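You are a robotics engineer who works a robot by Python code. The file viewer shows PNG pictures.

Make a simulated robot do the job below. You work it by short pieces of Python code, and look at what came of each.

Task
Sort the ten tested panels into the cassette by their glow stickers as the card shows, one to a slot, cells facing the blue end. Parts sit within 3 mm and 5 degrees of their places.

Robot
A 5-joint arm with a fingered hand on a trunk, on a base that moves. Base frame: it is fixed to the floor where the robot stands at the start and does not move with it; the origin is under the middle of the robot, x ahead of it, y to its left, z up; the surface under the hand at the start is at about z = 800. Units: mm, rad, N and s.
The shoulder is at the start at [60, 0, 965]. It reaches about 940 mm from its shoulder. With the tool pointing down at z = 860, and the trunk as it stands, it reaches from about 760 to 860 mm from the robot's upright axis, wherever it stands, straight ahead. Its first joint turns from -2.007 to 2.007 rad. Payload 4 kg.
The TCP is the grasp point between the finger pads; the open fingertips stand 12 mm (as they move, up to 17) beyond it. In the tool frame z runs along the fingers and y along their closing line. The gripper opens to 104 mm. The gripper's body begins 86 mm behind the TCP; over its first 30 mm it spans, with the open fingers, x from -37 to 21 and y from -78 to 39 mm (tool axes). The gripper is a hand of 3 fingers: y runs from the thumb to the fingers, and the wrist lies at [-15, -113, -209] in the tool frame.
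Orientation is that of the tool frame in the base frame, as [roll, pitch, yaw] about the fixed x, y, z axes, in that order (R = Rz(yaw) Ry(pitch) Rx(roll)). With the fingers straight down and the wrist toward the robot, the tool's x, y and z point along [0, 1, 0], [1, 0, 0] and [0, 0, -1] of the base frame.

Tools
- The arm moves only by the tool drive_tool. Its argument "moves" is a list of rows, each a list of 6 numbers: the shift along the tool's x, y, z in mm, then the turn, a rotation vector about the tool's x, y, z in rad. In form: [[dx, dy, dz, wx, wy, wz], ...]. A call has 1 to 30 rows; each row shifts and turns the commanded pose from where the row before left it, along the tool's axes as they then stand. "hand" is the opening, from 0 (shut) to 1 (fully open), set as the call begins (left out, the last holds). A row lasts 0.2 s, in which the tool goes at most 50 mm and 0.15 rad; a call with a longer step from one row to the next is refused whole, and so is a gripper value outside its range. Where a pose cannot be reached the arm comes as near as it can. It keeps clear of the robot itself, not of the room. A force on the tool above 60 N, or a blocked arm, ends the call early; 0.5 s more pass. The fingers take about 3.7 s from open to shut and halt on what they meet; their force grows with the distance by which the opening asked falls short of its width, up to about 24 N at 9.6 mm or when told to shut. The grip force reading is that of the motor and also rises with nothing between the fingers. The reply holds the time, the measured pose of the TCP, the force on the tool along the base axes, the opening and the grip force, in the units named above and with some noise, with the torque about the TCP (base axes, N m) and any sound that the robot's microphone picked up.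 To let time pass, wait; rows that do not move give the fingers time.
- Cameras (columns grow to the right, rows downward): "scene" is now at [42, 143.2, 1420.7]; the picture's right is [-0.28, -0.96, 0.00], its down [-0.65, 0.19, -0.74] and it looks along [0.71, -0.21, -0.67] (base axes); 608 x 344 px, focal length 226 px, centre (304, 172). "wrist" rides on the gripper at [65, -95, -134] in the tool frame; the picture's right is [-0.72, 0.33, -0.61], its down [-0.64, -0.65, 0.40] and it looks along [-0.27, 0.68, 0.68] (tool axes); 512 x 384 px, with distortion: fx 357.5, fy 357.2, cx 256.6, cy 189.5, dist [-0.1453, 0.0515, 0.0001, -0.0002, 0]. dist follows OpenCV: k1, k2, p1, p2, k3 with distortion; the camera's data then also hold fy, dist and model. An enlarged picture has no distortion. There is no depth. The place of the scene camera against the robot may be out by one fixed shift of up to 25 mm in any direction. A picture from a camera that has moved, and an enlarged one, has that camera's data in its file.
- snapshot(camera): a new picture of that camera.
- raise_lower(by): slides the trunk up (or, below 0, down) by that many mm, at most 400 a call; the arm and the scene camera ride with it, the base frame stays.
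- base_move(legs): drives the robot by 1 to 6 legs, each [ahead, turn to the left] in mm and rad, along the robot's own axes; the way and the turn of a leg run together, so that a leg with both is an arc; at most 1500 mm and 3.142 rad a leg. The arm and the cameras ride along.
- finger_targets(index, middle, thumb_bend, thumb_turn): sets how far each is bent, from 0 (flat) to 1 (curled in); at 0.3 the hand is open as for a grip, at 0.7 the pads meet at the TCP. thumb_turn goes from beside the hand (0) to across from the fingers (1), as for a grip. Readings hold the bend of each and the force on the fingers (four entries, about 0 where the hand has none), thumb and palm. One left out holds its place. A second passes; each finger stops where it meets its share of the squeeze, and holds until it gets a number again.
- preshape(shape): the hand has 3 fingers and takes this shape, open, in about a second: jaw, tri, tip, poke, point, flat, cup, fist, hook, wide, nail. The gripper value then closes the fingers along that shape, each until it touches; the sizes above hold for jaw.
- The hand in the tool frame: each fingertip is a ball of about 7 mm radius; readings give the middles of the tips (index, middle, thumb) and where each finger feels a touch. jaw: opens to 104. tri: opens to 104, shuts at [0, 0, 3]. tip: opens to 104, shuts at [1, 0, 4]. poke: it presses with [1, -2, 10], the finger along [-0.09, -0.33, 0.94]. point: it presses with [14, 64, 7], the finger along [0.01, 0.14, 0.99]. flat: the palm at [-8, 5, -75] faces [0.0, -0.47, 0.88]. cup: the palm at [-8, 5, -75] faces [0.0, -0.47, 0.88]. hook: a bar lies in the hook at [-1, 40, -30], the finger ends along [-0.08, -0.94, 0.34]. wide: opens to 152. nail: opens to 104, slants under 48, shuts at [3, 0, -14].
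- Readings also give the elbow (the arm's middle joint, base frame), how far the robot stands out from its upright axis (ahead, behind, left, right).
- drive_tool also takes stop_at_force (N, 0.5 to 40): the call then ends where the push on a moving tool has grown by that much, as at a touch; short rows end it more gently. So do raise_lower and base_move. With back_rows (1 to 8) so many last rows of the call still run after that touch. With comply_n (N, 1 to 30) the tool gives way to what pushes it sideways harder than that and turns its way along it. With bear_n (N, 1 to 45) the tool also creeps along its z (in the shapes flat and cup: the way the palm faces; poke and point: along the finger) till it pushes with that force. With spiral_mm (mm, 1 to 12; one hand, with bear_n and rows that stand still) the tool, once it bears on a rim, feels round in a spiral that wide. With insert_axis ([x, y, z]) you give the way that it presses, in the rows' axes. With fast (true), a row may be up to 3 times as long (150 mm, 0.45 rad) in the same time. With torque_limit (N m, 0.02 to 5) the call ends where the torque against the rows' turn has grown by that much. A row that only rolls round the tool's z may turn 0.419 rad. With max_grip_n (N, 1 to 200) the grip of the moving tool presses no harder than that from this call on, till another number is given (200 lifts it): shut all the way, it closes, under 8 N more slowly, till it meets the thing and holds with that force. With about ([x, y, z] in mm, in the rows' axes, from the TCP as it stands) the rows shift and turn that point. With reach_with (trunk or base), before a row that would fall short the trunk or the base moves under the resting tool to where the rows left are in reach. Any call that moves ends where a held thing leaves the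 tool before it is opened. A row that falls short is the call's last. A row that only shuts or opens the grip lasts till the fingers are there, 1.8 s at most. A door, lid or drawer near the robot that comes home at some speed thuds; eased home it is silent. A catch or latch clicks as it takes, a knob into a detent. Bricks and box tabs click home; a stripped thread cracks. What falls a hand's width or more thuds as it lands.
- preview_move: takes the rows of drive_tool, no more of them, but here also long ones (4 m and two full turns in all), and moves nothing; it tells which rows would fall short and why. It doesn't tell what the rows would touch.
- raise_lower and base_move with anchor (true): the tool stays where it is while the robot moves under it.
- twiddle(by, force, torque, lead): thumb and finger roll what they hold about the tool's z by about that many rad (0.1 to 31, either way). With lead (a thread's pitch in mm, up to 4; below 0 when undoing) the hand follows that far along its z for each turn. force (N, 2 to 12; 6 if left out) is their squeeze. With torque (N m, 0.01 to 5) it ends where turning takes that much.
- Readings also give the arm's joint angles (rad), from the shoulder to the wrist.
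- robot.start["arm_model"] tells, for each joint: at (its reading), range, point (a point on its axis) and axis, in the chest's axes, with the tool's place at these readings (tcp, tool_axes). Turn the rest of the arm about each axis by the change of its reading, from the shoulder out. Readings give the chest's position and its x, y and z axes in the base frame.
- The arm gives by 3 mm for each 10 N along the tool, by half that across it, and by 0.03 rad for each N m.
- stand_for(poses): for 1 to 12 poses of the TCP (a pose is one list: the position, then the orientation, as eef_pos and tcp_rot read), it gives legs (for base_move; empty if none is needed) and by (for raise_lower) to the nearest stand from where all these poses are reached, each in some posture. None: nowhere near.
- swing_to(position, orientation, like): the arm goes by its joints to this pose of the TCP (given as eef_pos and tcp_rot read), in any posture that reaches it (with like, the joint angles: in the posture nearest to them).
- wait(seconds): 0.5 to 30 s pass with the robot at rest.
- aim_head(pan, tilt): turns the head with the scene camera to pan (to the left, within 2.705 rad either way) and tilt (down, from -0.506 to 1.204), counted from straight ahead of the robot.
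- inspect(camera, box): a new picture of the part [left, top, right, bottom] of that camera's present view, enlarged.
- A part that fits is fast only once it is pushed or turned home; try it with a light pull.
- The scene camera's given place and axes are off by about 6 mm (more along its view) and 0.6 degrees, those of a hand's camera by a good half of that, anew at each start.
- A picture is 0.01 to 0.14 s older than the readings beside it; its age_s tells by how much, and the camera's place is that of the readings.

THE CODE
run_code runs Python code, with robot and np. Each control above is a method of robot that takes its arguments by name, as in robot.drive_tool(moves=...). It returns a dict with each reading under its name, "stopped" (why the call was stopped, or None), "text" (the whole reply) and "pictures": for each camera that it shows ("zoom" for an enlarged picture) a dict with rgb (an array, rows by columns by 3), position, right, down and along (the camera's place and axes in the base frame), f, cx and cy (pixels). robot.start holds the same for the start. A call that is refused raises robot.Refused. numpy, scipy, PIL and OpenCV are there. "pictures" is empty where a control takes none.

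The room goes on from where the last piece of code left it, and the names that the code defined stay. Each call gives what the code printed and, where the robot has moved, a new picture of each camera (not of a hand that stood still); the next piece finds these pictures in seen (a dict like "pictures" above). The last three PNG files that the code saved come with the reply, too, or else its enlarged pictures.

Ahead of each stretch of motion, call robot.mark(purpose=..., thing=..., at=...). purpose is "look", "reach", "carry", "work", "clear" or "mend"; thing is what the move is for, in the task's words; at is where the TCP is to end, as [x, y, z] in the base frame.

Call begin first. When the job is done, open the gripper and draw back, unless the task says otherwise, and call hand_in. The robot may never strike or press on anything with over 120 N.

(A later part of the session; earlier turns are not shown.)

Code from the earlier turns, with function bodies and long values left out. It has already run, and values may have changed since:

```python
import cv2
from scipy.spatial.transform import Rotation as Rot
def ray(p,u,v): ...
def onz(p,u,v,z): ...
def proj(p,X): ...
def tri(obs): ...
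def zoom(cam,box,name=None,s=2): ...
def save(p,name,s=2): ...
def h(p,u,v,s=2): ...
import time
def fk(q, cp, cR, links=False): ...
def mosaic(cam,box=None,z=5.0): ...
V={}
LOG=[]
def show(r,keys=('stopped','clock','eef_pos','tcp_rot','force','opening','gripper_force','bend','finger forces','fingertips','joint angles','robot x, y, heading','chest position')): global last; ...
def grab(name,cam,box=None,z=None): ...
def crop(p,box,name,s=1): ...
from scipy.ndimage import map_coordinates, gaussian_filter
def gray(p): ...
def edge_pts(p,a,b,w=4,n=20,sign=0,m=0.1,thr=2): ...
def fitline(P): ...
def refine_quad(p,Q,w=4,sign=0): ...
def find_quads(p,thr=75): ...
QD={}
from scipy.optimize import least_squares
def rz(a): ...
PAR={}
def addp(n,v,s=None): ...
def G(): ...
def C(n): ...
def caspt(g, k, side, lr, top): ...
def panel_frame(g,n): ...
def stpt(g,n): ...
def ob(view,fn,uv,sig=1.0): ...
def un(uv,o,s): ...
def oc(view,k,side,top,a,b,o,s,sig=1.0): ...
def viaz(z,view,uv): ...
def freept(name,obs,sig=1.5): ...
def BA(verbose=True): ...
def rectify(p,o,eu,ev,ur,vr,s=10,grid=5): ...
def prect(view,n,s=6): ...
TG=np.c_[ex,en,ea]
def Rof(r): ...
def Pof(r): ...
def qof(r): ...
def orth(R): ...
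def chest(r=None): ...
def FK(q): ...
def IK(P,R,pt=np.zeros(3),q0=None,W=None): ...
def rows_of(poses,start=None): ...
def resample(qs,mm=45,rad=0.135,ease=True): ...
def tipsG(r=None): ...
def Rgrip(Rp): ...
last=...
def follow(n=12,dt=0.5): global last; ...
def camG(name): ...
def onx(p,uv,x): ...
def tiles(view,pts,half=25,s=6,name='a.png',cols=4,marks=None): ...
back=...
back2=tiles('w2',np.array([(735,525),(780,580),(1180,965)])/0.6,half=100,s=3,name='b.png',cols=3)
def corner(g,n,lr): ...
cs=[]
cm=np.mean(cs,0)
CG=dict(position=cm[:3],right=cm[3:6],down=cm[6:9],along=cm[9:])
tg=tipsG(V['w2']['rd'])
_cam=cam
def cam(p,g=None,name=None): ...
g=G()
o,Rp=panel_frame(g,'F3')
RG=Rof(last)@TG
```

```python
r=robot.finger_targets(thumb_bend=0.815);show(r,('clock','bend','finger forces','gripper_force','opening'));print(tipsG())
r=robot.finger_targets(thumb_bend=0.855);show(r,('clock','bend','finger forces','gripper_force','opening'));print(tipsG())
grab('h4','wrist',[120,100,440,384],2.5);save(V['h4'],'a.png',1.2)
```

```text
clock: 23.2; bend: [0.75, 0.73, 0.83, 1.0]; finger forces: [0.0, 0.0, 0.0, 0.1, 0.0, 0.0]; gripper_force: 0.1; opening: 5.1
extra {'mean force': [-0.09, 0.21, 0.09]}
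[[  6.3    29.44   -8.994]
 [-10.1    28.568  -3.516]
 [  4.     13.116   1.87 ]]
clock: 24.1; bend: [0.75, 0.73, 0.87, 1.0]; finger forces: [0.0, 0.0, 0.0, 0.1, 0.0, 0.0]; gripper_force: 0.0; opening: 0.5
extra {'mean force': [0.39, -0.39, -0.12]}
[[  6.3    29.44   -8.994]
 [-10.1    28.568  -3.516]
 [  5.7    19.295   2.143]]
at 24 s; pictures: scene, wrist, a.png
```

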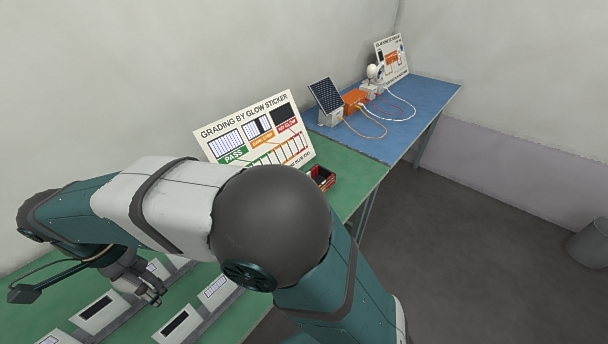

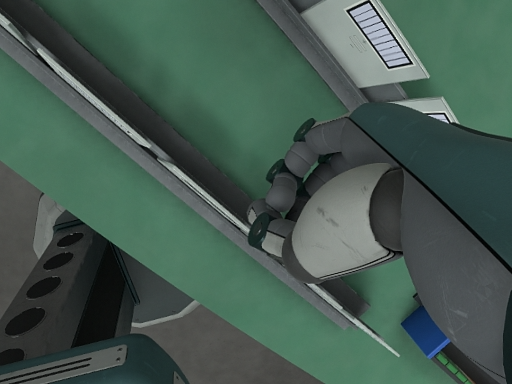

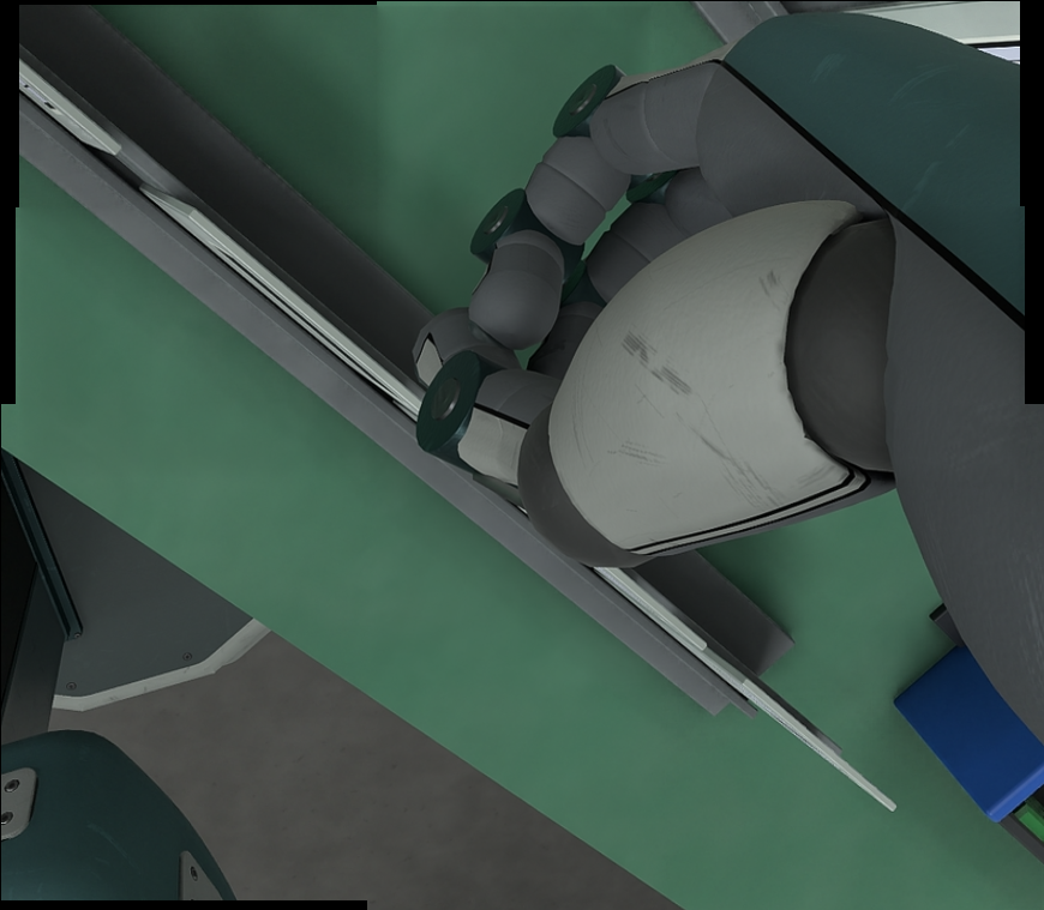

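```python
def goto_pose(P,R,pt,W=None,q0=None):
    """feasible pose with tool point pt at P; corrects the model's offset by the present reading"""
    return IK(P,R,pt,q0=q0,W=W)
def pick_pose(n,lt,up,nplate,xg=3.0,ag=2.0,depth=9.0,q0=None):
    g=G();o,Rp=panel_frame(g,n)
    Rt=rz(g['rack'+n[0]][1])@Rot.from_rotvec([0,np.radians(lt),0]).as_matrix()
    X=o+Rp@[1.1,0,g['ptop'][0]-depth+up]
    return IK(X,Rgrip(Rt),TG@[xg,nplate,ag],q0=np.array([-1,0.4,1.6,1.4,0.4]) if q0 is None else q0,W=np.diag([0.02,1,1])@Rt.T)
q1,p1,r1,e=pick_pose('F3',10,45,18.5);print(p1,e)
robot.mark(purpose='reach',thing='no-glow panel (front rack, middle)',at=p1.round().tolist())
r=robot.finger_targets(thumb_bend=0.68);show(r,('clock','bend'))
q0=IK(Pof(last),Rof(last))[0]
poses=resample([q0+(q1-q0)*t for t in np.linspace(0,1,20)],mm=8,rad=0.04)
r=robot.drive_tool(moves=rows_of(poses),hand=0.85);show(r);print(r['shape'],tipsG());print(Pof(r)-p1,Rot.from_matrix(Rof(r)@r1.T).as_rotvec())
follow(6)
```

```text
[614.121  19.85  923.332] [-4.772  0.123  0.842]
clock: 25.0; bend: [0.75, 0.73, 0.68, 1.0]
extra {'mean force': [-0.1, 0.07, 0.07]}
stopped: None; clock: 26.5; eef_pos: [615.4, 21.4, 922.2]; tcp_rot: [-2.321, 0.083, 1.56]; force: [0.3, -0.3, -0.6]; opening: 34.0; gripper_force: 0.0; bend: [0.71, 0.64, 0.74, 0.14]; finger forces: [0.0, 0.1, 0.0, 0.0, 0.0, 0.1]; fingertips: [[7.4, 25.1, -20.3], [-10.3, 28.1, -15.6], [48.8, 47.8, -42.0]]; joint angles: [-1.037, 0.286, 0.0, 1.766, 0.0, 1.281, 0.452]; robot x, y, heading: [224.0, -136.2, -0.605]; chest position: [220.8, -134.6, 964.8]
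extra {"joints allow a turn about the tool's z of": [0.0, 0.0]}
hook [[  7.4    32.263  -1.107]
 [-10.3    31.83    4.451]
 [ 48.8    63.451  -4.776]]
[ 1.279  1.55  -1.132] [ 0. -0.  0.]
27.0 [0.71, 0.64, 0.74, 0.14] [48.8, 47.8, -42.0] [[7.4, 32.3, -1.1], [-10.3, 31.8, 4.5], [48.8, 63.5, -4.8]] [0.0, 0.1, 0.0, 0.0, 0.1, 0.1] 0.1
at 27 s; pictures: scene, wrist
```

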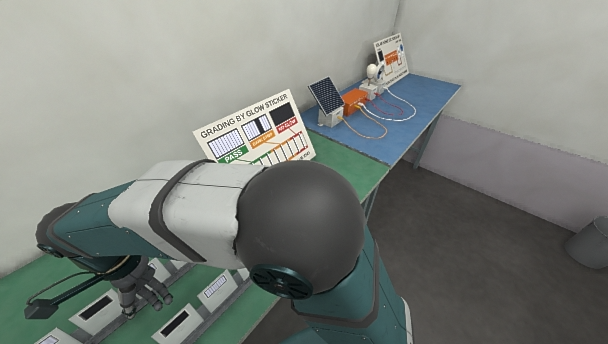

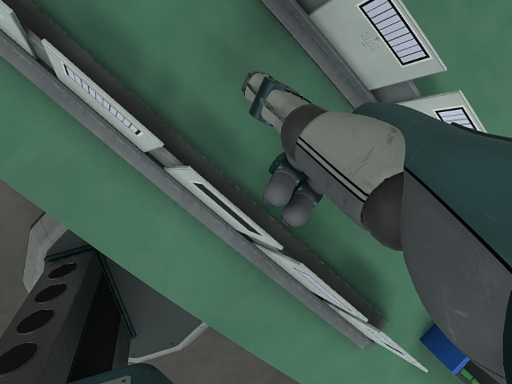

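```python
grab('w3','wrist')
r=robot.finger_targets(thumb_bend=0.55,thumb_turn=1.0);show(r,('clock','bend'))
for i in range(20):
    r=robot.wait(seconds=1.0);show(r,('clock','bend'))
    if r['bend'][3]>0.9: break
if r['bend'][3]>0.9:
    r=robot.finger_targets(thumb_bend=0.76,thumb_turn=1.0);show(r);print(tipsG())
```

```text
clock: 28.2; bend: [0.71, 0.64, 0.89, 0.18]
extra {'mean force': [-0.16, 0.25, 0.04]}
clock: 29.2; bend: [0.71, 0.64, 0.39, 0.21]
extra {'mean force': [0.05, 0.04, 0.12]}
clock: 30.2; bend: [0.71, 0.64, 0.42, 0.21]
extra {'mean force': [-0.01, 0.08, -0.02]}
clock: 31.2; bend: [0.71, 0.64, 0.42, 0.26]
extra {'mean force': [0.27, 0.13, 0.13]}
clock: 32.2; bend: [0.71, 0.64, 0.41, 0.28]
extra {'mean force': [-0.1, 0.12, -0.08]}
clock: 33.2; bend: [0.71, 0.64, 0.43, 0.34]
extra {'mean force': [0.16, -0.16, -0.05]}
clock: 34.2; bend: [0.71, 0.64, 0.55, 0.75]
extra {'mean force': [-0.11, 0.02, -0.27]}
clock: 35.2; bend: [0.71, 0.64, 0.56, 1.0]
extra {'mean force': [-0.19, -0.03, -0.19]}
stopped: None; clock: 36.0; eef_pos: [615.5, 21.4, 922.2]; tcp_rot: [-2.321, 0.083, 1.56]; force: [-0.6, -0.7, 0.6]; opening: 14.5; gripper_force: 0.0; bend: [0.71, 0.64, 0.76, 1.0]; finger forces: [0.0, 0.0, 0.0, 0.0, 0.0, 0.0]; fingertips: [[7.4, 25.1, -20.3], [-10.3, 28.1, -15.6], [2.1, 2.7, -0.9]]; joint angles: [-1.037, 0.286, 0.0, 1.766, 0.0, 1.281, 0.452]; robot x, y, heading: [224.0, -136.2, -0.605]; chest position: [221.1, -134.5, 964.8]
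extra {'mean force': [0.04, -0.25, 0.1]}
[[  7.4    32.263  -1.107]
 [-10.3    31.83    4.451]
 [  2.1     2.698   0.906]]
at 36 s; pictures: scene, wrist, 227_zoom.png, 228_zoom.png, 229_zoom.png
```

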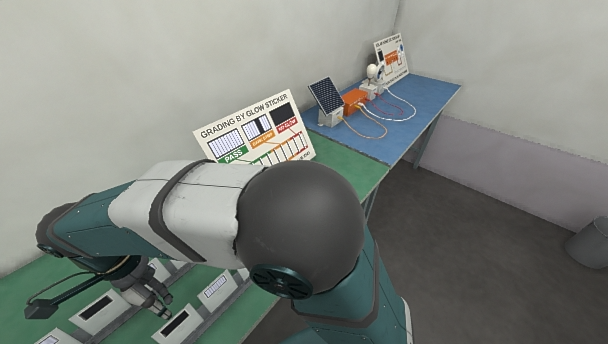

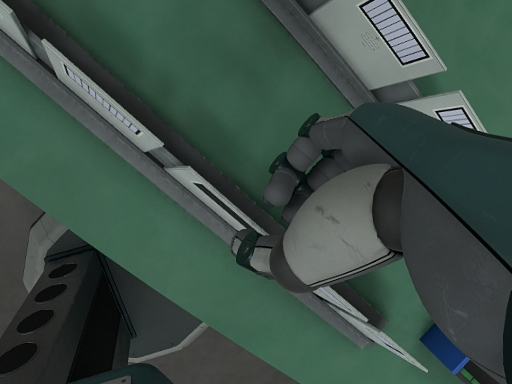

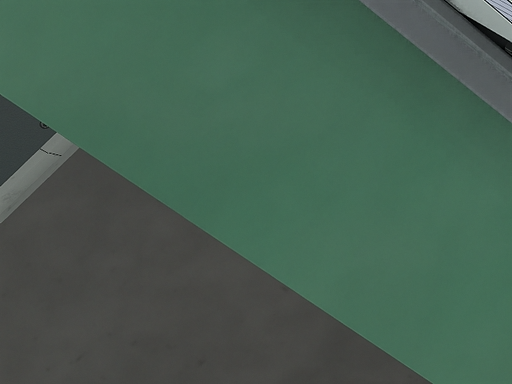

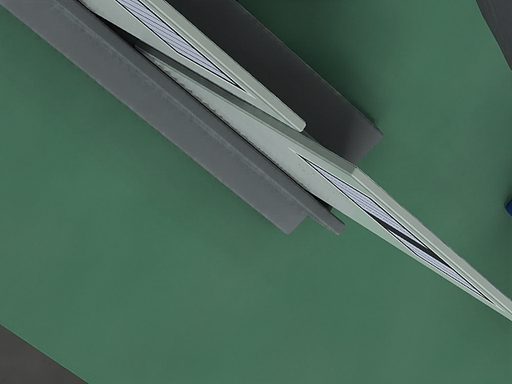

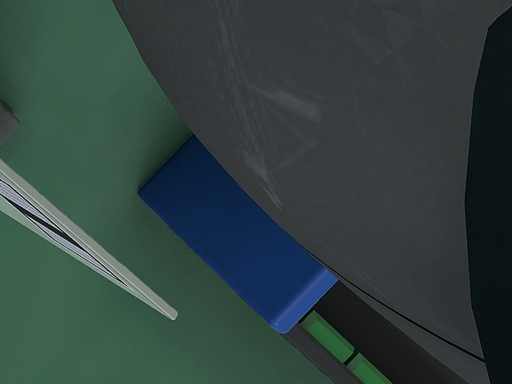

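```python
def show(r,keys=('stopped','clock','eef_pos','force','opening','gripper_force','finger forces')):
    global last
    last=r;LOG.append({k:v for k,v in r.items() if k!='pictures'})
    ex={k:v for k,v in r.items() if k not in robot.start and not k.startswith('joints allow')}
    print('; '.join(f'{k}: {r.get(k)}' for k in keys),ex or '')
g=G();c=cam(V['w3'])
lst=[('F1',-1),('F2',1),('F2',-1),('F3',1),('F3',-1),('F4',1),('F4',-1),('F5',1),('F5',-1),('B3',-1),('B4',1)]
pts=[proj(c,corner(g,*l))[0] for l in lst]
back=tiles('w3',pts,marks=pts,half=20,s=6)
print(find_quads(V['w3']))
back2=tiles('w3',[proj(c,(Rof(last)@np.array(last['fingertips'][0])+Pof(last)))[0]],half=200,s=2.0.__int__(),name='b.png',cols=1,marks=proj(c,np.array(last['fingertips'])@Rof(last).T+Pof(last)))
```

```text
[]
at 36 s; pictures: a.png, b.png
```

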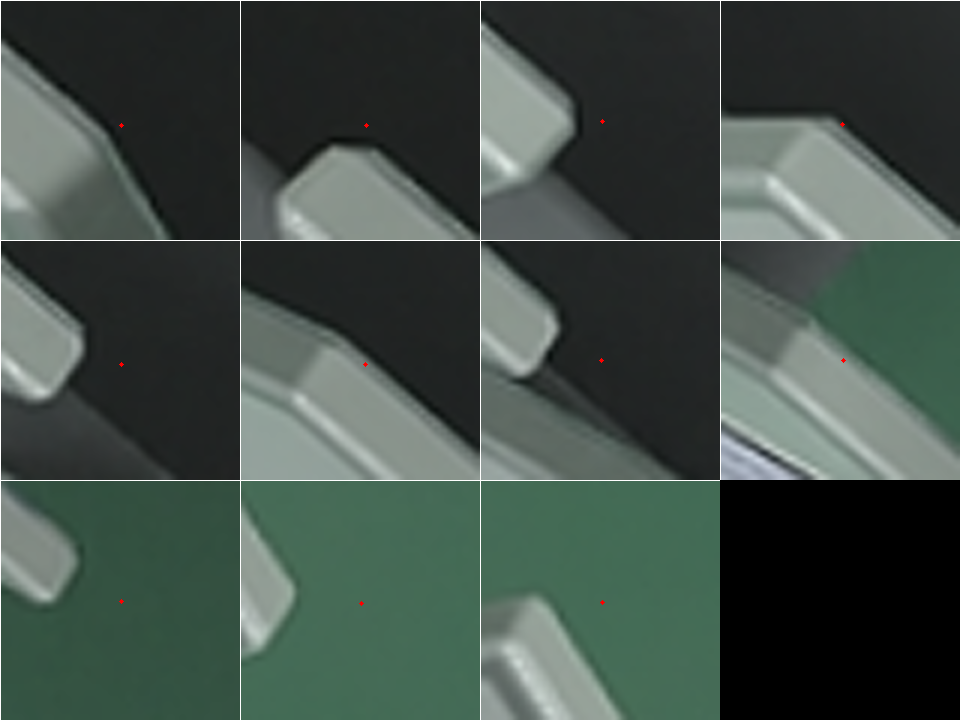

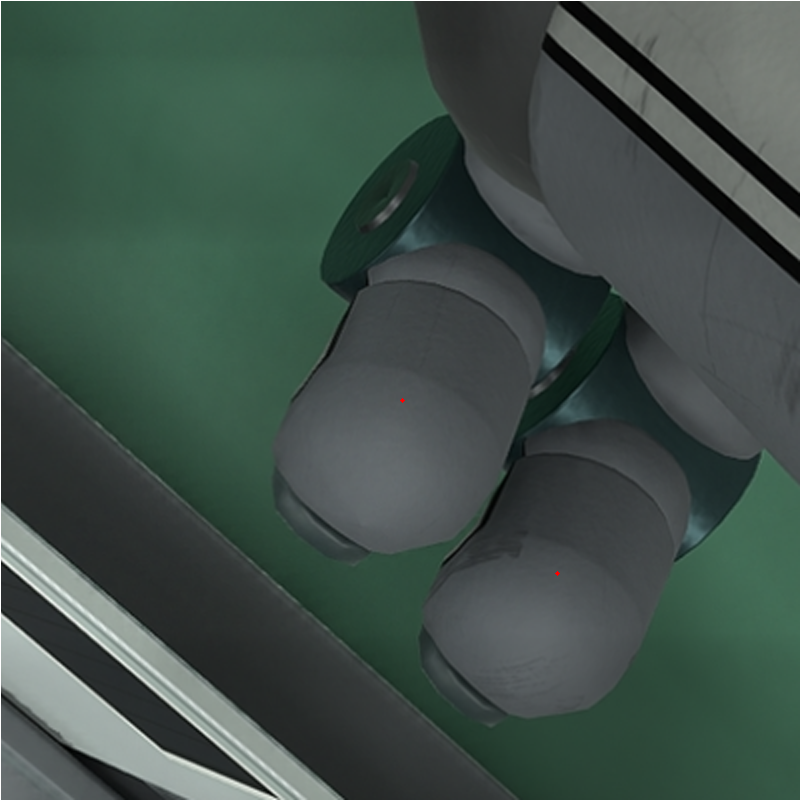

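```python
for (n,lr),uv in zip(lst,[(66,187),(303,168),(555,152),(792,152),(66,375),(310,372),(545,355),(790,345),(64,584),(278,622),(520,618)]):
    ob('w3',lambda g,n=n,lr=lr:corner(g,n,lr),back(*uv),1.0)
V['g3']=dict(V['w3']);V['g3'].update(CG);tg=tipsG(V['w3']['rd'])
ob('g3',lambda g,t=tg[0]:t,back2(392,437),5);ob('g3',lambda g,t=tg[1]:t,back2(537,606),5)
BA(False);g=G()
print({k:g[k].round(4).tolist() for k in('wrist_t','wrist_r','cas','rackF','stz','zrib','vtw2','vrw2','vtw3','vrw3')})
for k in ('w0','w1','w1b','w2','h2','h3','h4','w3'):
    p=V[k];rd=p['rd'];R=Rof(rd);Pm,Rm=fk(qof(rd),*chest(rd));Rc=orth(np.c_[p['right'],p['down'],p['along']])
    Rn=TG@orth(np.c_[CG['right'],CG['down'],CG['along']])
    print(k,'cam in tool',R.T@(p['position']-Pof(rd)),'rot mrad',Rot.from_matrix(Rc@Rn.T@R.T).as_rotvec()*1e3,'| eef-FK',Pof(rd)-Pm,Rot.from_matrix(R@orth(Rm).T).as_rotvec()*1e3,'| camTCP-eef',p['position']-Rc@Rn.T@[65,-95,-134]-Pof(rd))
for l in LOG[-12:]: print(l['clock'],l['eef_pos'],l['tcp_rot'],l['joint angles'],l['chest position'])
print(seen['wrist']['position'],V['w3']['position'])
```

```text
{'g2': 0.7, 'g3': 0.32, 's0': 0.22, 's1': 0.3, 's2': 0.16, 'w0': 0.38, 'w1': 0.35, 'w2': 0.51, 'w3': 0.52}
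{'wrist_t': [0.1983, 3.096, -4.2002], 'wrist_r': [-0.0033, 0.0031, -0.002], 'cas': [672.558, -312.1818, -0.0278], 'rackF': [615.8843, -0.0258], 'stz': [868.5656], 'zrib': [847.2617], 'vtw2': [-0.9424, 0.1284, 0.0385], 'vrw2': [0.0008, 0.0006, 0.0009], 'vtw3': [0.3309, 0.0417, 0.2827], 'vrw3': [-0.0014, -0.0008, -0.001]}
w0 cam in tool [  65.776  -94.871 -134.217] rot mrad [ 1.12   1.141 -0.797] | eef-FK [-0.993  0.941 -0.619] [-0.395  1.485  0.351] | camTCP-eef [-0.078  0.85   0.04 ]
w1 cam in tool [  64.773  -97.612 -133.92 ] rot mrad [ 1.875 -0.47   1.108] | eef-FK [-0.577 -0.279 -0.101] [ 0.372  1.293 -0.838] | camTCP-eef [-2.099  1.592 -0.26 ]
w1b cam in tool [  64.534  -94.779 -133.323] rot mrad [ 0.63  -0.948  0.001] | eef-FK [-1.608  0.321  0.388] [0.53  1.425 0.022] | camTCP-eef [ 0.047 -0.421 -0.707]
w2 cam in tool [  65.807  -96.    -134.142] rot mrad [-0.472  0.019  0.804] | eef-FK [-0.852 -1.653  0.468] [ 1.213  0.367 -0.157] | camTCP-eef [-0.441  0.794  0.816]
h2 cam in tool [  65.789  -96.181 -134.069] rot mrad [-0.231 -0.467  1.477] | eef-FK [-1.229 -1.414  0.452] [ 0.406  2.195 -0.156] | camTCP-eef [-0.479  0.792  0.873]
h3 cam in tool [  65.889  -96.19  -134.076] rot mrad [-0.279 -0.35   1.394] | eef-FK [-1.229 -1.514  0.352] [ 0.406  2.195 -0.156] | camTCP-eef [-0.504  0.889  0.883]
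h4 cam in tool [  65.889  -96.19  -134.076] rot mrad [-0.298 -0.345  1.394] | eef-FK [-1.229 -1.514  0.352] [ 0.406  2.195 -0.156] | camTCP-eef [-0.505  0.886  0.885]
w3 cam in tool [  64.484  -96.69  -132.986] rot mrad [ 2.086  1.85  -1.72 ] | eef-FK [-0.418 -0.813 -0.332] [0.302 2.2   2.425] | camTCP-eef [-2.319 -0.066  0.487]
25.0 [627.5, 18.8, 942.7] [-2.23, 0.118, 1.574] [-1.021, 0.365, 0.0, 1.618, 0.0, 1.447, 0.428] [221.1, -134.5, 964.8]
26.5 [615.4, 21.4, 922.2] [-2.321, 0.083, 1.56] [-1.037, 0.286, 0.0, 1.766, 0.0, 1.281, 0.452] [220.8, -134.6, 964.8]
27.0 [615.5, 21.4, 922.2] [-2.321, 0.083, 1.56] [-1.037, 0.286, 0.0, 1.766, 0.0, 1.281, 0.452] [221.1, -134.5, 964.8]
28.2 [615.5, 21.4, 922.2] [-2.321, 0.083, 1.56] [-1.037, 0.286, 0.0, 1.766, 0.0, 1.281, 0.45] [221.0, -134.5, 964.8]
29.2 [615.5, 21.4, 922.2] [-2.321, 0.083, 1.56] [-1.037, 0.286, 0.0, 1.766, 0.0, 1.281, 0.452] [221.0, -134.5, 964.8]
30.2 [615.5, 21.4, 922.2] [-2.321, 0.083, 1.56] [-1.037, 0.286, 0.0, 1.766, 0.0, 1.281, 0.452] [221.0, -134.5, 964.8]
31.2 [615.5, 21.4, 922.2] [-2.321, 0.083, 1.56] [-1.037, 0.286, 0.0, 1.766, 0.0, 1.281, 0.452] [221.0, -134.5, 964.8]
32.2 [615.5, 21.4, 922.2] [-2.321, 0.083, 1.56] [-1.037, 0.286, 0.0, 1.766, 0.0, 1.281, 0.452] [221.0, -134.5, 964.8]
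33.2 [615.5, 21.4, 922.2] [-2.321, 0.083, 1.56] [-1.037, 0.286, 0.0, 1.766, 0.0, 1.281, 0.452] [221.0, -134.5, 964.8]
34.2 [615.5, 21.4, 922.2] [-2.321, 0.083, 1.56] [-1.037, 0.286, 0.0, 1.766, 0.0, 1.281, 0.45] [221.0, -134.5, 964.8]
35.2 [615.5, 21.4, 922.2] [-2.321, 0.083, 1.56] [-1.037, 0.286, 0.0, 1.766, 0.0, 1.281, 0.452] [221.0, -134.5, 964.8]
36.0 [615.5, 21.4, 922.2] [-2.321, 0.083, 1.56] [-1.037, 0.286, 0.0, 1.766, 0.0, 1.281, 0.452] [221.1, -134.5, 964.8]
[ 647.7   98.7 1077.7] [ 647.7   98.7 1077.7]
at 36 s; pictures: none, as the robot has not moved
```

```python
def camGc():
    p=dict(CG);p.update(cam='wrist',f=1.);return cam(p)
def hand_from_cam(c):
    cg=camGc();Rw=np.c_[c['right'],c['down'],c['along']];Rg=np.c_[cg['right'],cg['down'],cg['along']]
    RG=Rw@Rg.T;return c['position']-RG@cg['position'],RG@TG.T
Ht=hand_from_cam(C('w3'));print(Ht[0]-Pof(last))
way=[pick_pose('F3',10,up,nn)[1:3] for up,nn in [(36,18.5),(25,18.5),(14,18.5),(6,19.5),(2,22),(0,25),(0,26.5)]]
robot.mark(purpose='reach',thing='no-glow panel (front rack, middle)',at=way[-1][0].round().tolist())
rows=rows_of(way,(Ht[0],Rof(last)))
t_before=tipsG()
r=robot.drive_tool(moves=rows[:2],max_grip_n=8);show(r);print(r['shape'])
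if np.abs(tipsG()-t_before).max()<1.5:
    r=robot.drive_tool(moves=rows[2:],stop_at_force=6);show(r);print(way[-1][0])
grab('h5','wrist',[120,100,440,384],2.5);save(V['h5'],'a.png',1.2)
```

```text
[-1.586 -0.724  0.601]
stopped: None; clock: 36.9; eef_pos: [609.4, 21.6, 903.9]; force: [-0.3, -0.4, -0.5]; opening: 13.7; gripper_force: 0.2; finger forces: [0.0, 0.0, 0.0, 0.0, 0.1, 0.0] 
fingers
at 37 s; pictures: scene, wrist, a.png
```

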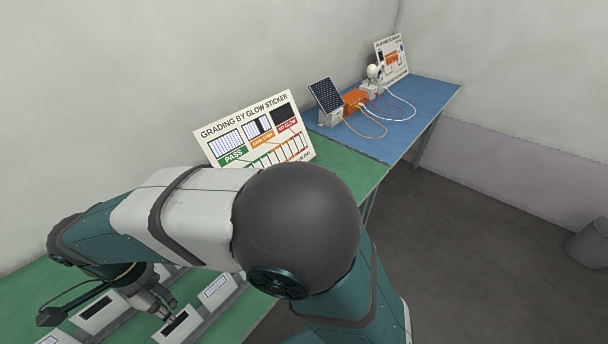

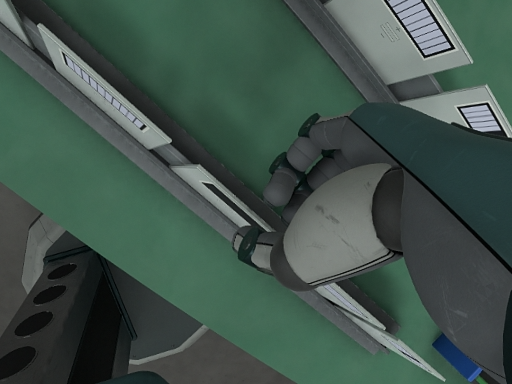

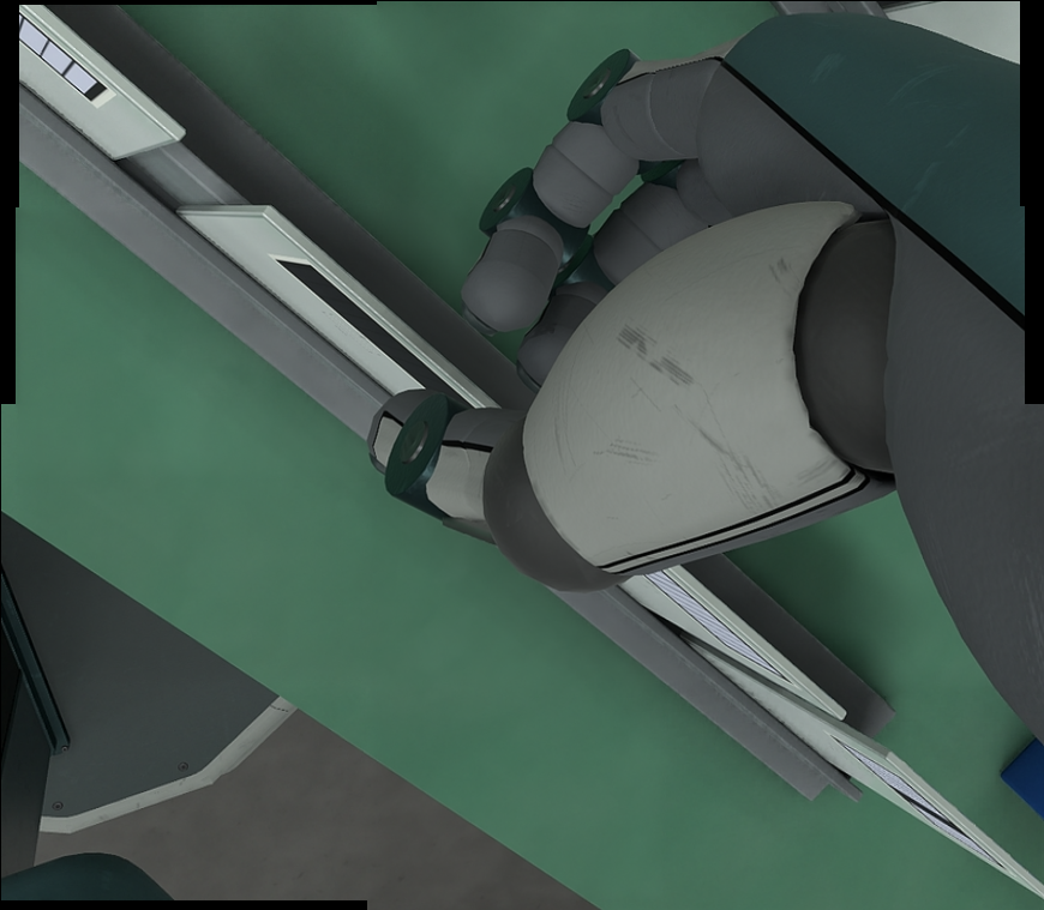

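```python
print(t_before,tipsG(),last['bend'],way[1][0],Rot.from_matrix(Rof(last)@way[1][1].T).as_rotvec())
```

```text
[[  7.4    32.263  -1.107]
 [-10.3    31.83    4.451]
 [  2.1     2.698   0.906]] [[  7.4    32.263  -1.107]
 [-10.3    31.83    4.451]
 [  2.2     4.676   1.771]] [0.71, 0.64, 0.76, 1.0] [608.19   20.991 905.061] [0.    0.002 0.001]
at 37 s; pictures: none, as the robot has not moved
```

```python
r=robot.drive_tool(moves=rows[2:],stop_at_force=6);show(r);print(way[-1][0])
grab('h6','wrist',[150,120,354,273],2.5)
if r['stopped'] is None:
    r=robot.finger_targets(thumb_bend=0.88);show(r);print(tipsG(),r['bend']);print(r['text'])
grab('h7','wrist',[150,120,354,273],2.5);save(np.hstack([V['h6']['rgb'],V['h7']['rgb']]),'a.png',1.5)
```

```text
stopped: None; clock: 38.6; eef_pos: [594.7, 21.7, 881.7]; force: [0.9, 0.2, -0.1]; opening: 13.7; gripper_force: 0.1; finger forces: [0.0, 0.1, 0.0, 0.0, 0.0, 0.1] 
[593.753  21.371 882.337]
stopped: None; clock: 39.5; eef_pos: [594.9, 21.6, 882.0]; force: [0.0, -1.1, 1.6]; opening: 1.3; gripper_force: 7.1; finger forces: [3.8, 3.5, 0.0, 0.0, 7.2, 0.1] {'mean force': [0.28, -0.03, 0.12], 'touch': [[11.3, 20.1, -14.0], [-10.4, 23.9, -9.2], [5.2, 18.6, -11.4]]}
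[[ 7.8   32.738  0.754]
 [-9.9   32.468  5.432]
 [ 4.7   16.234  2.717]] [0.71, 0.63, 0.81, 1.0]
clock: 39.5
eef_pos: [594.9, 21.6, 882.0]
tcp_rot: [-2.32, 0.088, 1.561]
force: [0.0, -1.1, 1.6]
mean force: [0.28, -0.03, 0.12]
torque: [0.01, -0.03, 0.02]
opening: 1.3
gripper_force: 7.1
shape: fingers
bend: [0.71, 0.63, 0.81, 1.0]
finger forces: [3.8, 3.5, 0.0, 0.0, 7.2, 0.1]
fingertips: [[7.8, 26.6, -19.1], [-9.9, 29.2, -15.2], [4.7, 14.6, -7.6]]
touch: [[11.3, 20.1, -14.0], [-10.4, 23.9, -9.2], [5.2, 18.6, -11.4]]
joint angles: [-1.059, 0.291, 0.0, 1.887, 0.0, 1.159, 0.473]
elbow: [390.0, -110.7, 1277.2]
trunk travel left (down, up): [-478.0, 512.0]
robot x, y, heading: [224.0, -136.2, -0.605]
stands out: [334.0, 286.0, 450.0, 326.0]
chest position: [221.0, -134.6, 964.8]
chest axes: [[0.8221, -0.5694, 0.0], [0.5694, 0.8221, -0.0001], [0.0001, 0.0001, 1.0]]
head pan, tilt: [-0.284, 0.738]
at 40 s; pictures: scene, wrist, a.png
```

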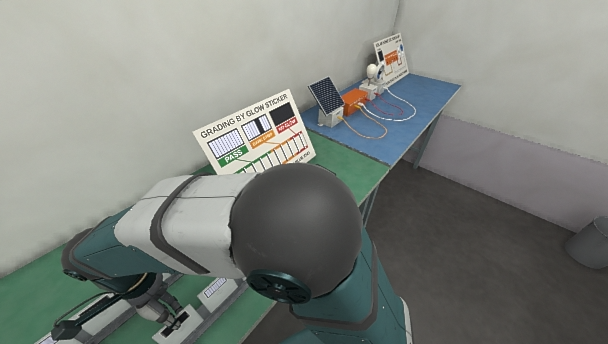

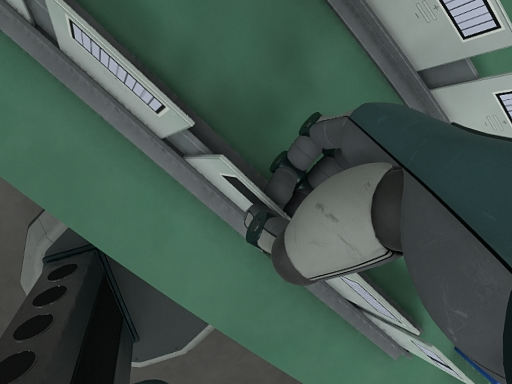

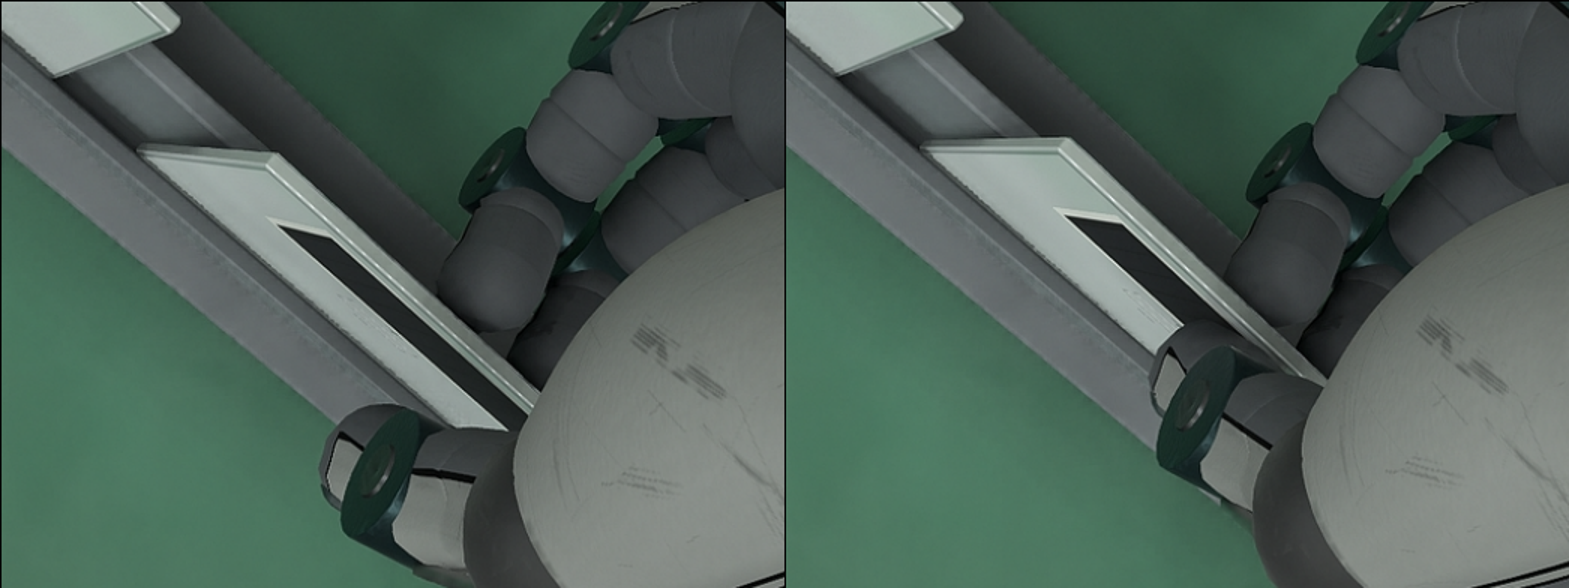

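```python
robot.mark(purpose='carry',thing='no-glow panel to slot 10',at=[665,-604,880])
g=G();o,Rp=panel_frame(g,'F3');P,R=Pof(last),Rof(last)
r=robot.drive_tool(moves=rows_of([(P+Rp[:,2]*d,R) for d in (3,8,15,22)]));show(r);print(tipsG(),np.array(r['touch'])@TG)
grab('h8','wrist',[150,120,320,250],4);save(V['h8'],'a.png',1.8)
zs=zoom('scene',[130,280,232,338],'b.png')
```

```text
stopped: None; clock: 40.8; eef_pos: [600.1, 23.1, 902.1]; force: [0.4, 0.3, -0.7]; opening: 1.3; gripper_force: 7.2; finger forces: [4.6, 2.3, 0.0, 0.1, 6.8, 0.0] {'touch': [[10.6, 21.1, -13.4], [-6.6, 23.8, -8.7], [4.9, 20.3, -10.8]]}
[[ 7.8   32.738  0.754]
 [-9.9   32.468  5.432]
 [ 4.7   16.234  2.717]] [[10.6   24.916  1.996]
 [-6.6   24.244  7.374]
 [ 4.9   22.712  3.591]]
at 41 s; pictures: scene, wrist, a.png, b.png
```

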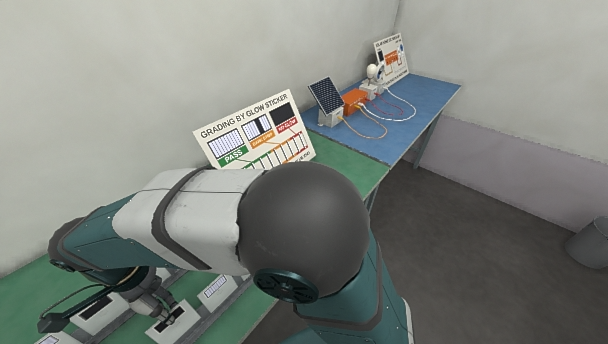

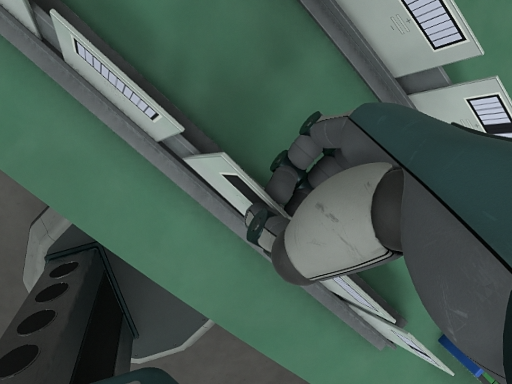

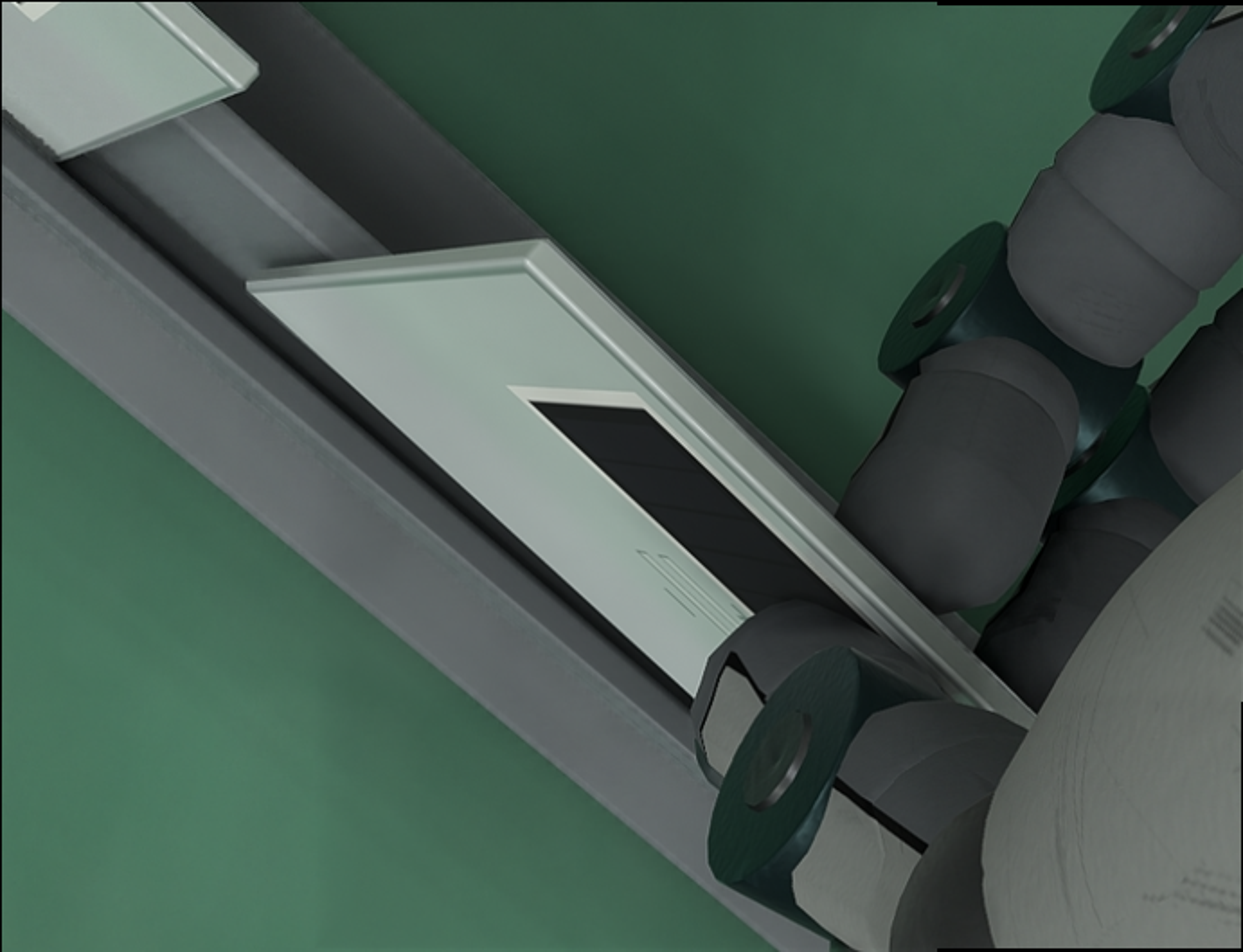

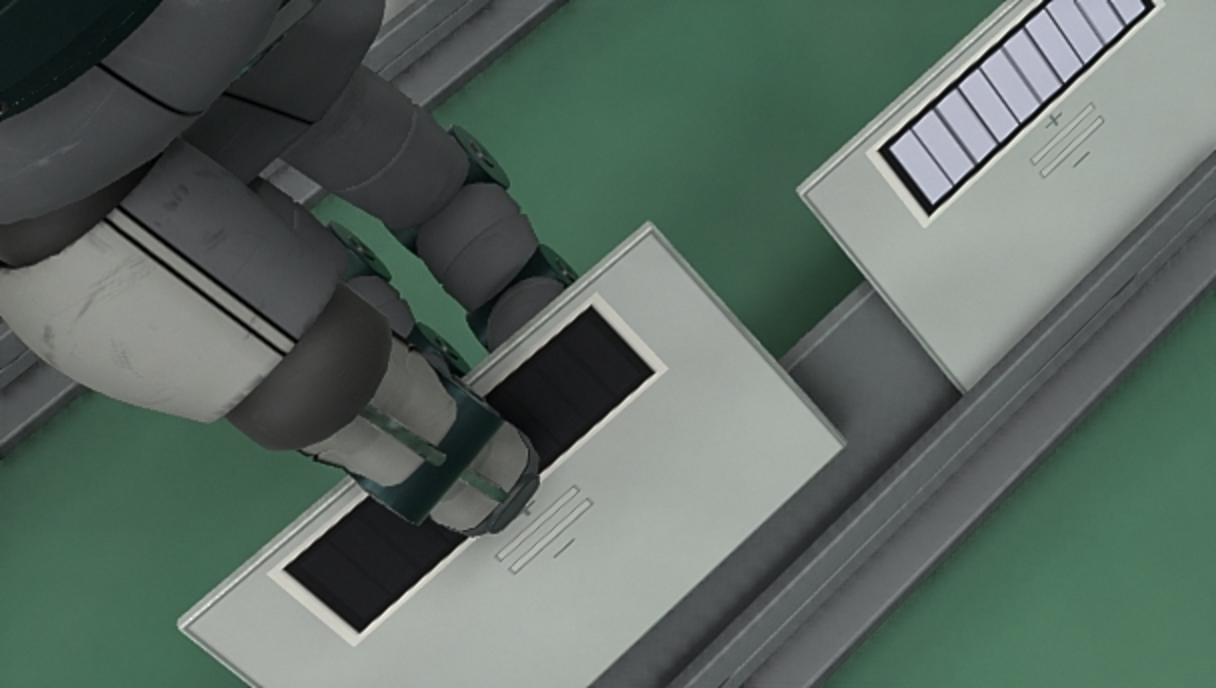

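```python
zs['cam']='scene';c=cam(zs);g=G()
w,hh,pw,pt=g['stw'][0]/2,g['sth'][0]/2,g['pw'][0]/2,g['ptop'][0];print(w,hh,pw,pt,g['pitch'])
uv=un([(284,568),(591,305),(656,371),(358,634),(177,627),(652,223),(847,445)],(0,0),2)
def f(x):
    L=np.array([[0,w,hh],[0,-w,hh],[0,-w,-hh],[0,w,-hh],[.4,pw,pt],[.4,-pw,pt],[.4,-pw,-x[6]]])
    return (proj(c,L@(Rot.from_rotvec(x[3:6]).as_matrix()@Rp).T+x[:3])-uv).ravel()
s=least_squares(f,np.r_[o+[5,0,20],0,0,0,63]);print(s.x,s.fun)
RG=Rof(last)@TG;Rpp=RG.T@Rot.from_rotvec(s.x[3:6]).as_matrix()@Rp;print(RG.T@(s.x[:3]-Pof(last)),Rpp)
PH=pt+s.x[6];print('height',PH)
```

```text
26.256992859101953 11.919592451183489 39.789292599446185 16.494976239925425 [29.884]
[620.034  24.548 890.752  -0.007  -0.     -0.022  62.981] [-1.172 -0.016  0.229 -1.135 -0.169  0.287  0.259 -0.063  0.733  0.203  0.104  0.738  0.016 -0.014]
[ 2.634 21.564  7.503] [[-0.015  0.996 -0.088]
 [ 0.996  0.023  0.09 ]
 [ 0.092 -0.086 -0.992]]
height 79.47562746763683
at 41 s; pictures: none, as the robot has not moved
```

```python
PB=PH-pt
def seg_samples(a,b,n): return np.linspace(a,b,n),(np.array(b,float)-a)/np.linalg.norm(np.array(b,float)-a)
# (a,b,n, 3D direction toward the bright side)
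def panel_edges():
    return [((2.1,pw-2,pt-.25),(2.1,2,pt-.25),20,(-1,0,0)),
        ((2.0,pw-.15,pt-3),(2.0,pw-.15,-PB+5),20,(-1,0,0)),
        ((0.1,pw-2,-PB+.25),(0.1,-25,-PB+.25),24,(0,0,1)),
        ((0,w,hh-2),(0,w,-hh+3),12,(0,1,0)),
        ((0,w-2,-hh),(0,2,-hh),14,(0,0,-1)),
        ((0,w-1,hh),(0,6,hh),14,(0,0,1))]
def expand(E):
    X=[];D=[];B=[];I=[]
    for i,(a,b,n,br) in enumerate(E):
        x,d=seg_samples(a,b,n);X+=list(x);D+=[d]*n;B+=[br]*n;I+=[i]*n
    return np.array(X),np.array(D),np.array(B,float),np.array(I)
def normals(c,X,D,B):
    u=proj(c,X);d=proj(c,X+.1*D)-u;d/=np.linalg.norm(d,axis=1)[:,None];n=np.c_[-d[:,1],d[:,0]]
    return u,n*np.sign(((proj(c,X+.1*B)-u)*n).sum(1))[:,None]
def search(img,u,n,win,thr):
    s=np.arange(-win,win+.01,.25);q=u[:,None]+s[None,:,None]*n[:,None];t=np.c_[-n[:,1],n[:,0]][:,None]
    pr=np.mean([map_coordinates(img,[(q+k*t)[...,1],(q+k*t)[...,0]],order=1,mode='nearest') for k in(-1.5,0,1.5)],0)
    gd=np.gradient(gaussian_filter(pr,(0,2),mode='nearest'),axis=1)*4
    i=np.argmax(gd*(1-0.25*np.abs(s)/win),1);m=gd[np.arange(len(i)),i]
    return s[i],(m>thr)&(i>0)&(i<len(s)-1)
def gview(name):
    p=dict(V[name]);gray(V[name]);p['g']=V[name]['g'];p.update(CG);return cam(p)
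from scipy.optimize import differential_evolution
def fit_inhand(name,init,out='a.png',coarse=True):
    c=gview(name);X,D,B,I=expand(panel_edges());o0,R0_=init;piv=np.array([1,0,pt-9.])
    def T(x): R=R0_@Rot.from_rotvec(x[3:]).as_matrix();return o0+R0_@piv+x[:3]-R@piv,R
    x=np.zeros(6)
    if coarse:
        im=gaussian_filter(c['g'],1.2)
        def sc(x):
            o,R=T(x);u,n=normals(c,X@R.T+o,D@R.T,B@R.T)
            f_=lambda q:map_coordinates(im,[q[:,1],q[:,0]],order=1,mode='nearest')
            d=f_(u+2*n)-f_(u-2*n);return -np.mean(np.sign(d)*np.sqrt(np.abs(d)))
        x=differential_evolution(sc,[(-4,4),(-4,4),(-.5,.5),(-.04,.04),(-.2,.2),(-.06,.06)],seed=1,popsize=20,maxiter=60,tol=1e-3,polish=False,x0=x).x
    for win in (4,3,2,2):
        o,R=T(x);u,n=normals(c,X@R.T+o,D@R.T,B@R.T);d,ok=search(c['g'],u,n,win,3);tgt=u+d[:,None]*n
        def f(x):
            o,R=T(x);return np.r_[(((proj(c,X@R.T+o)-tgt)*n).sum(1)/1.0)[ok],x[2]/0.7,x[3]/0.015]
        s=least_squares(f,x,loss='soft_l1');x=s.x
    o,R=T(x)
    print('inhand: ok',ok.sum(),'/',len(ok),'rms %.2f'%np.sqrt(np.mean(s.fun[:-2]**2)),'shift',x[:3],np.degrees(x[3:]),'| grip pt',o+R@piv,'beta %.1f phi %.1f yaw %.1f'%tuple(np.degrees([R[1,2],R[0,2],R[1,1]])))
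    if out:
        im=cv2.resize(c['rgb'],None,fx=1.5,fy=1.5,interpolation=cv2.INTER_CUBIC);uu=(proj(c,X@R.T+o)+.5)*1.5-.5
        for q,k in zip(uu,ok): cv2.circle(im,tuple(np.round(q).astype(int)),1,(255,0,0) if k else (0,0,255),-1)
        lo=np.maximum(uu.min(0)-60,0).astype(int);hi=(uu.max(0)+60).astype(int);save(im[lo[1]:hi[1],lo[0]:hi[0]],out,1)
    return o,R
def inhand_pred(n,pose):
    o,Rp=panel_frame(G(),n);RG=pose[1]@TG;oo=RG.T@(o-pose[0]);R=RG.T@Rp
    oo[1]+=23.5-(oo+R@[1,0,pt-9])[1];return oo,R
IH0=inhand_pred('F3',way[-1]);print(IH0)
t0=time.time();IH=fit_inhand('h8',IH0);print(IH,time.time()-t0)
```

```text
(array([ 3.661, 21.821,  9.334]), array([[ 0.008,  0.996, -0.089],
       [ 0.996,  0.   ,  0.091],
       [ 0.091, -0.09 , -0.992]]))
inhand: ok 100 / 104 rms 0.65 shift [ 1.311  0.077 -6.568] [-0.61  -0.58  -1.614] | grip pt [ 4.31  23.577 -4.577] beta 4.6 phi -4.5 yaw 1.6
(array([ 4.921, 21.972,  2.787]), array([[-0.021,  0.997, -0.079],
       [ 0.996,  0.027,  0.081],
       [ 0.083, -0.077, -0.994]])) 2.8811488151550293
at 41 s; pictures: a.png
```

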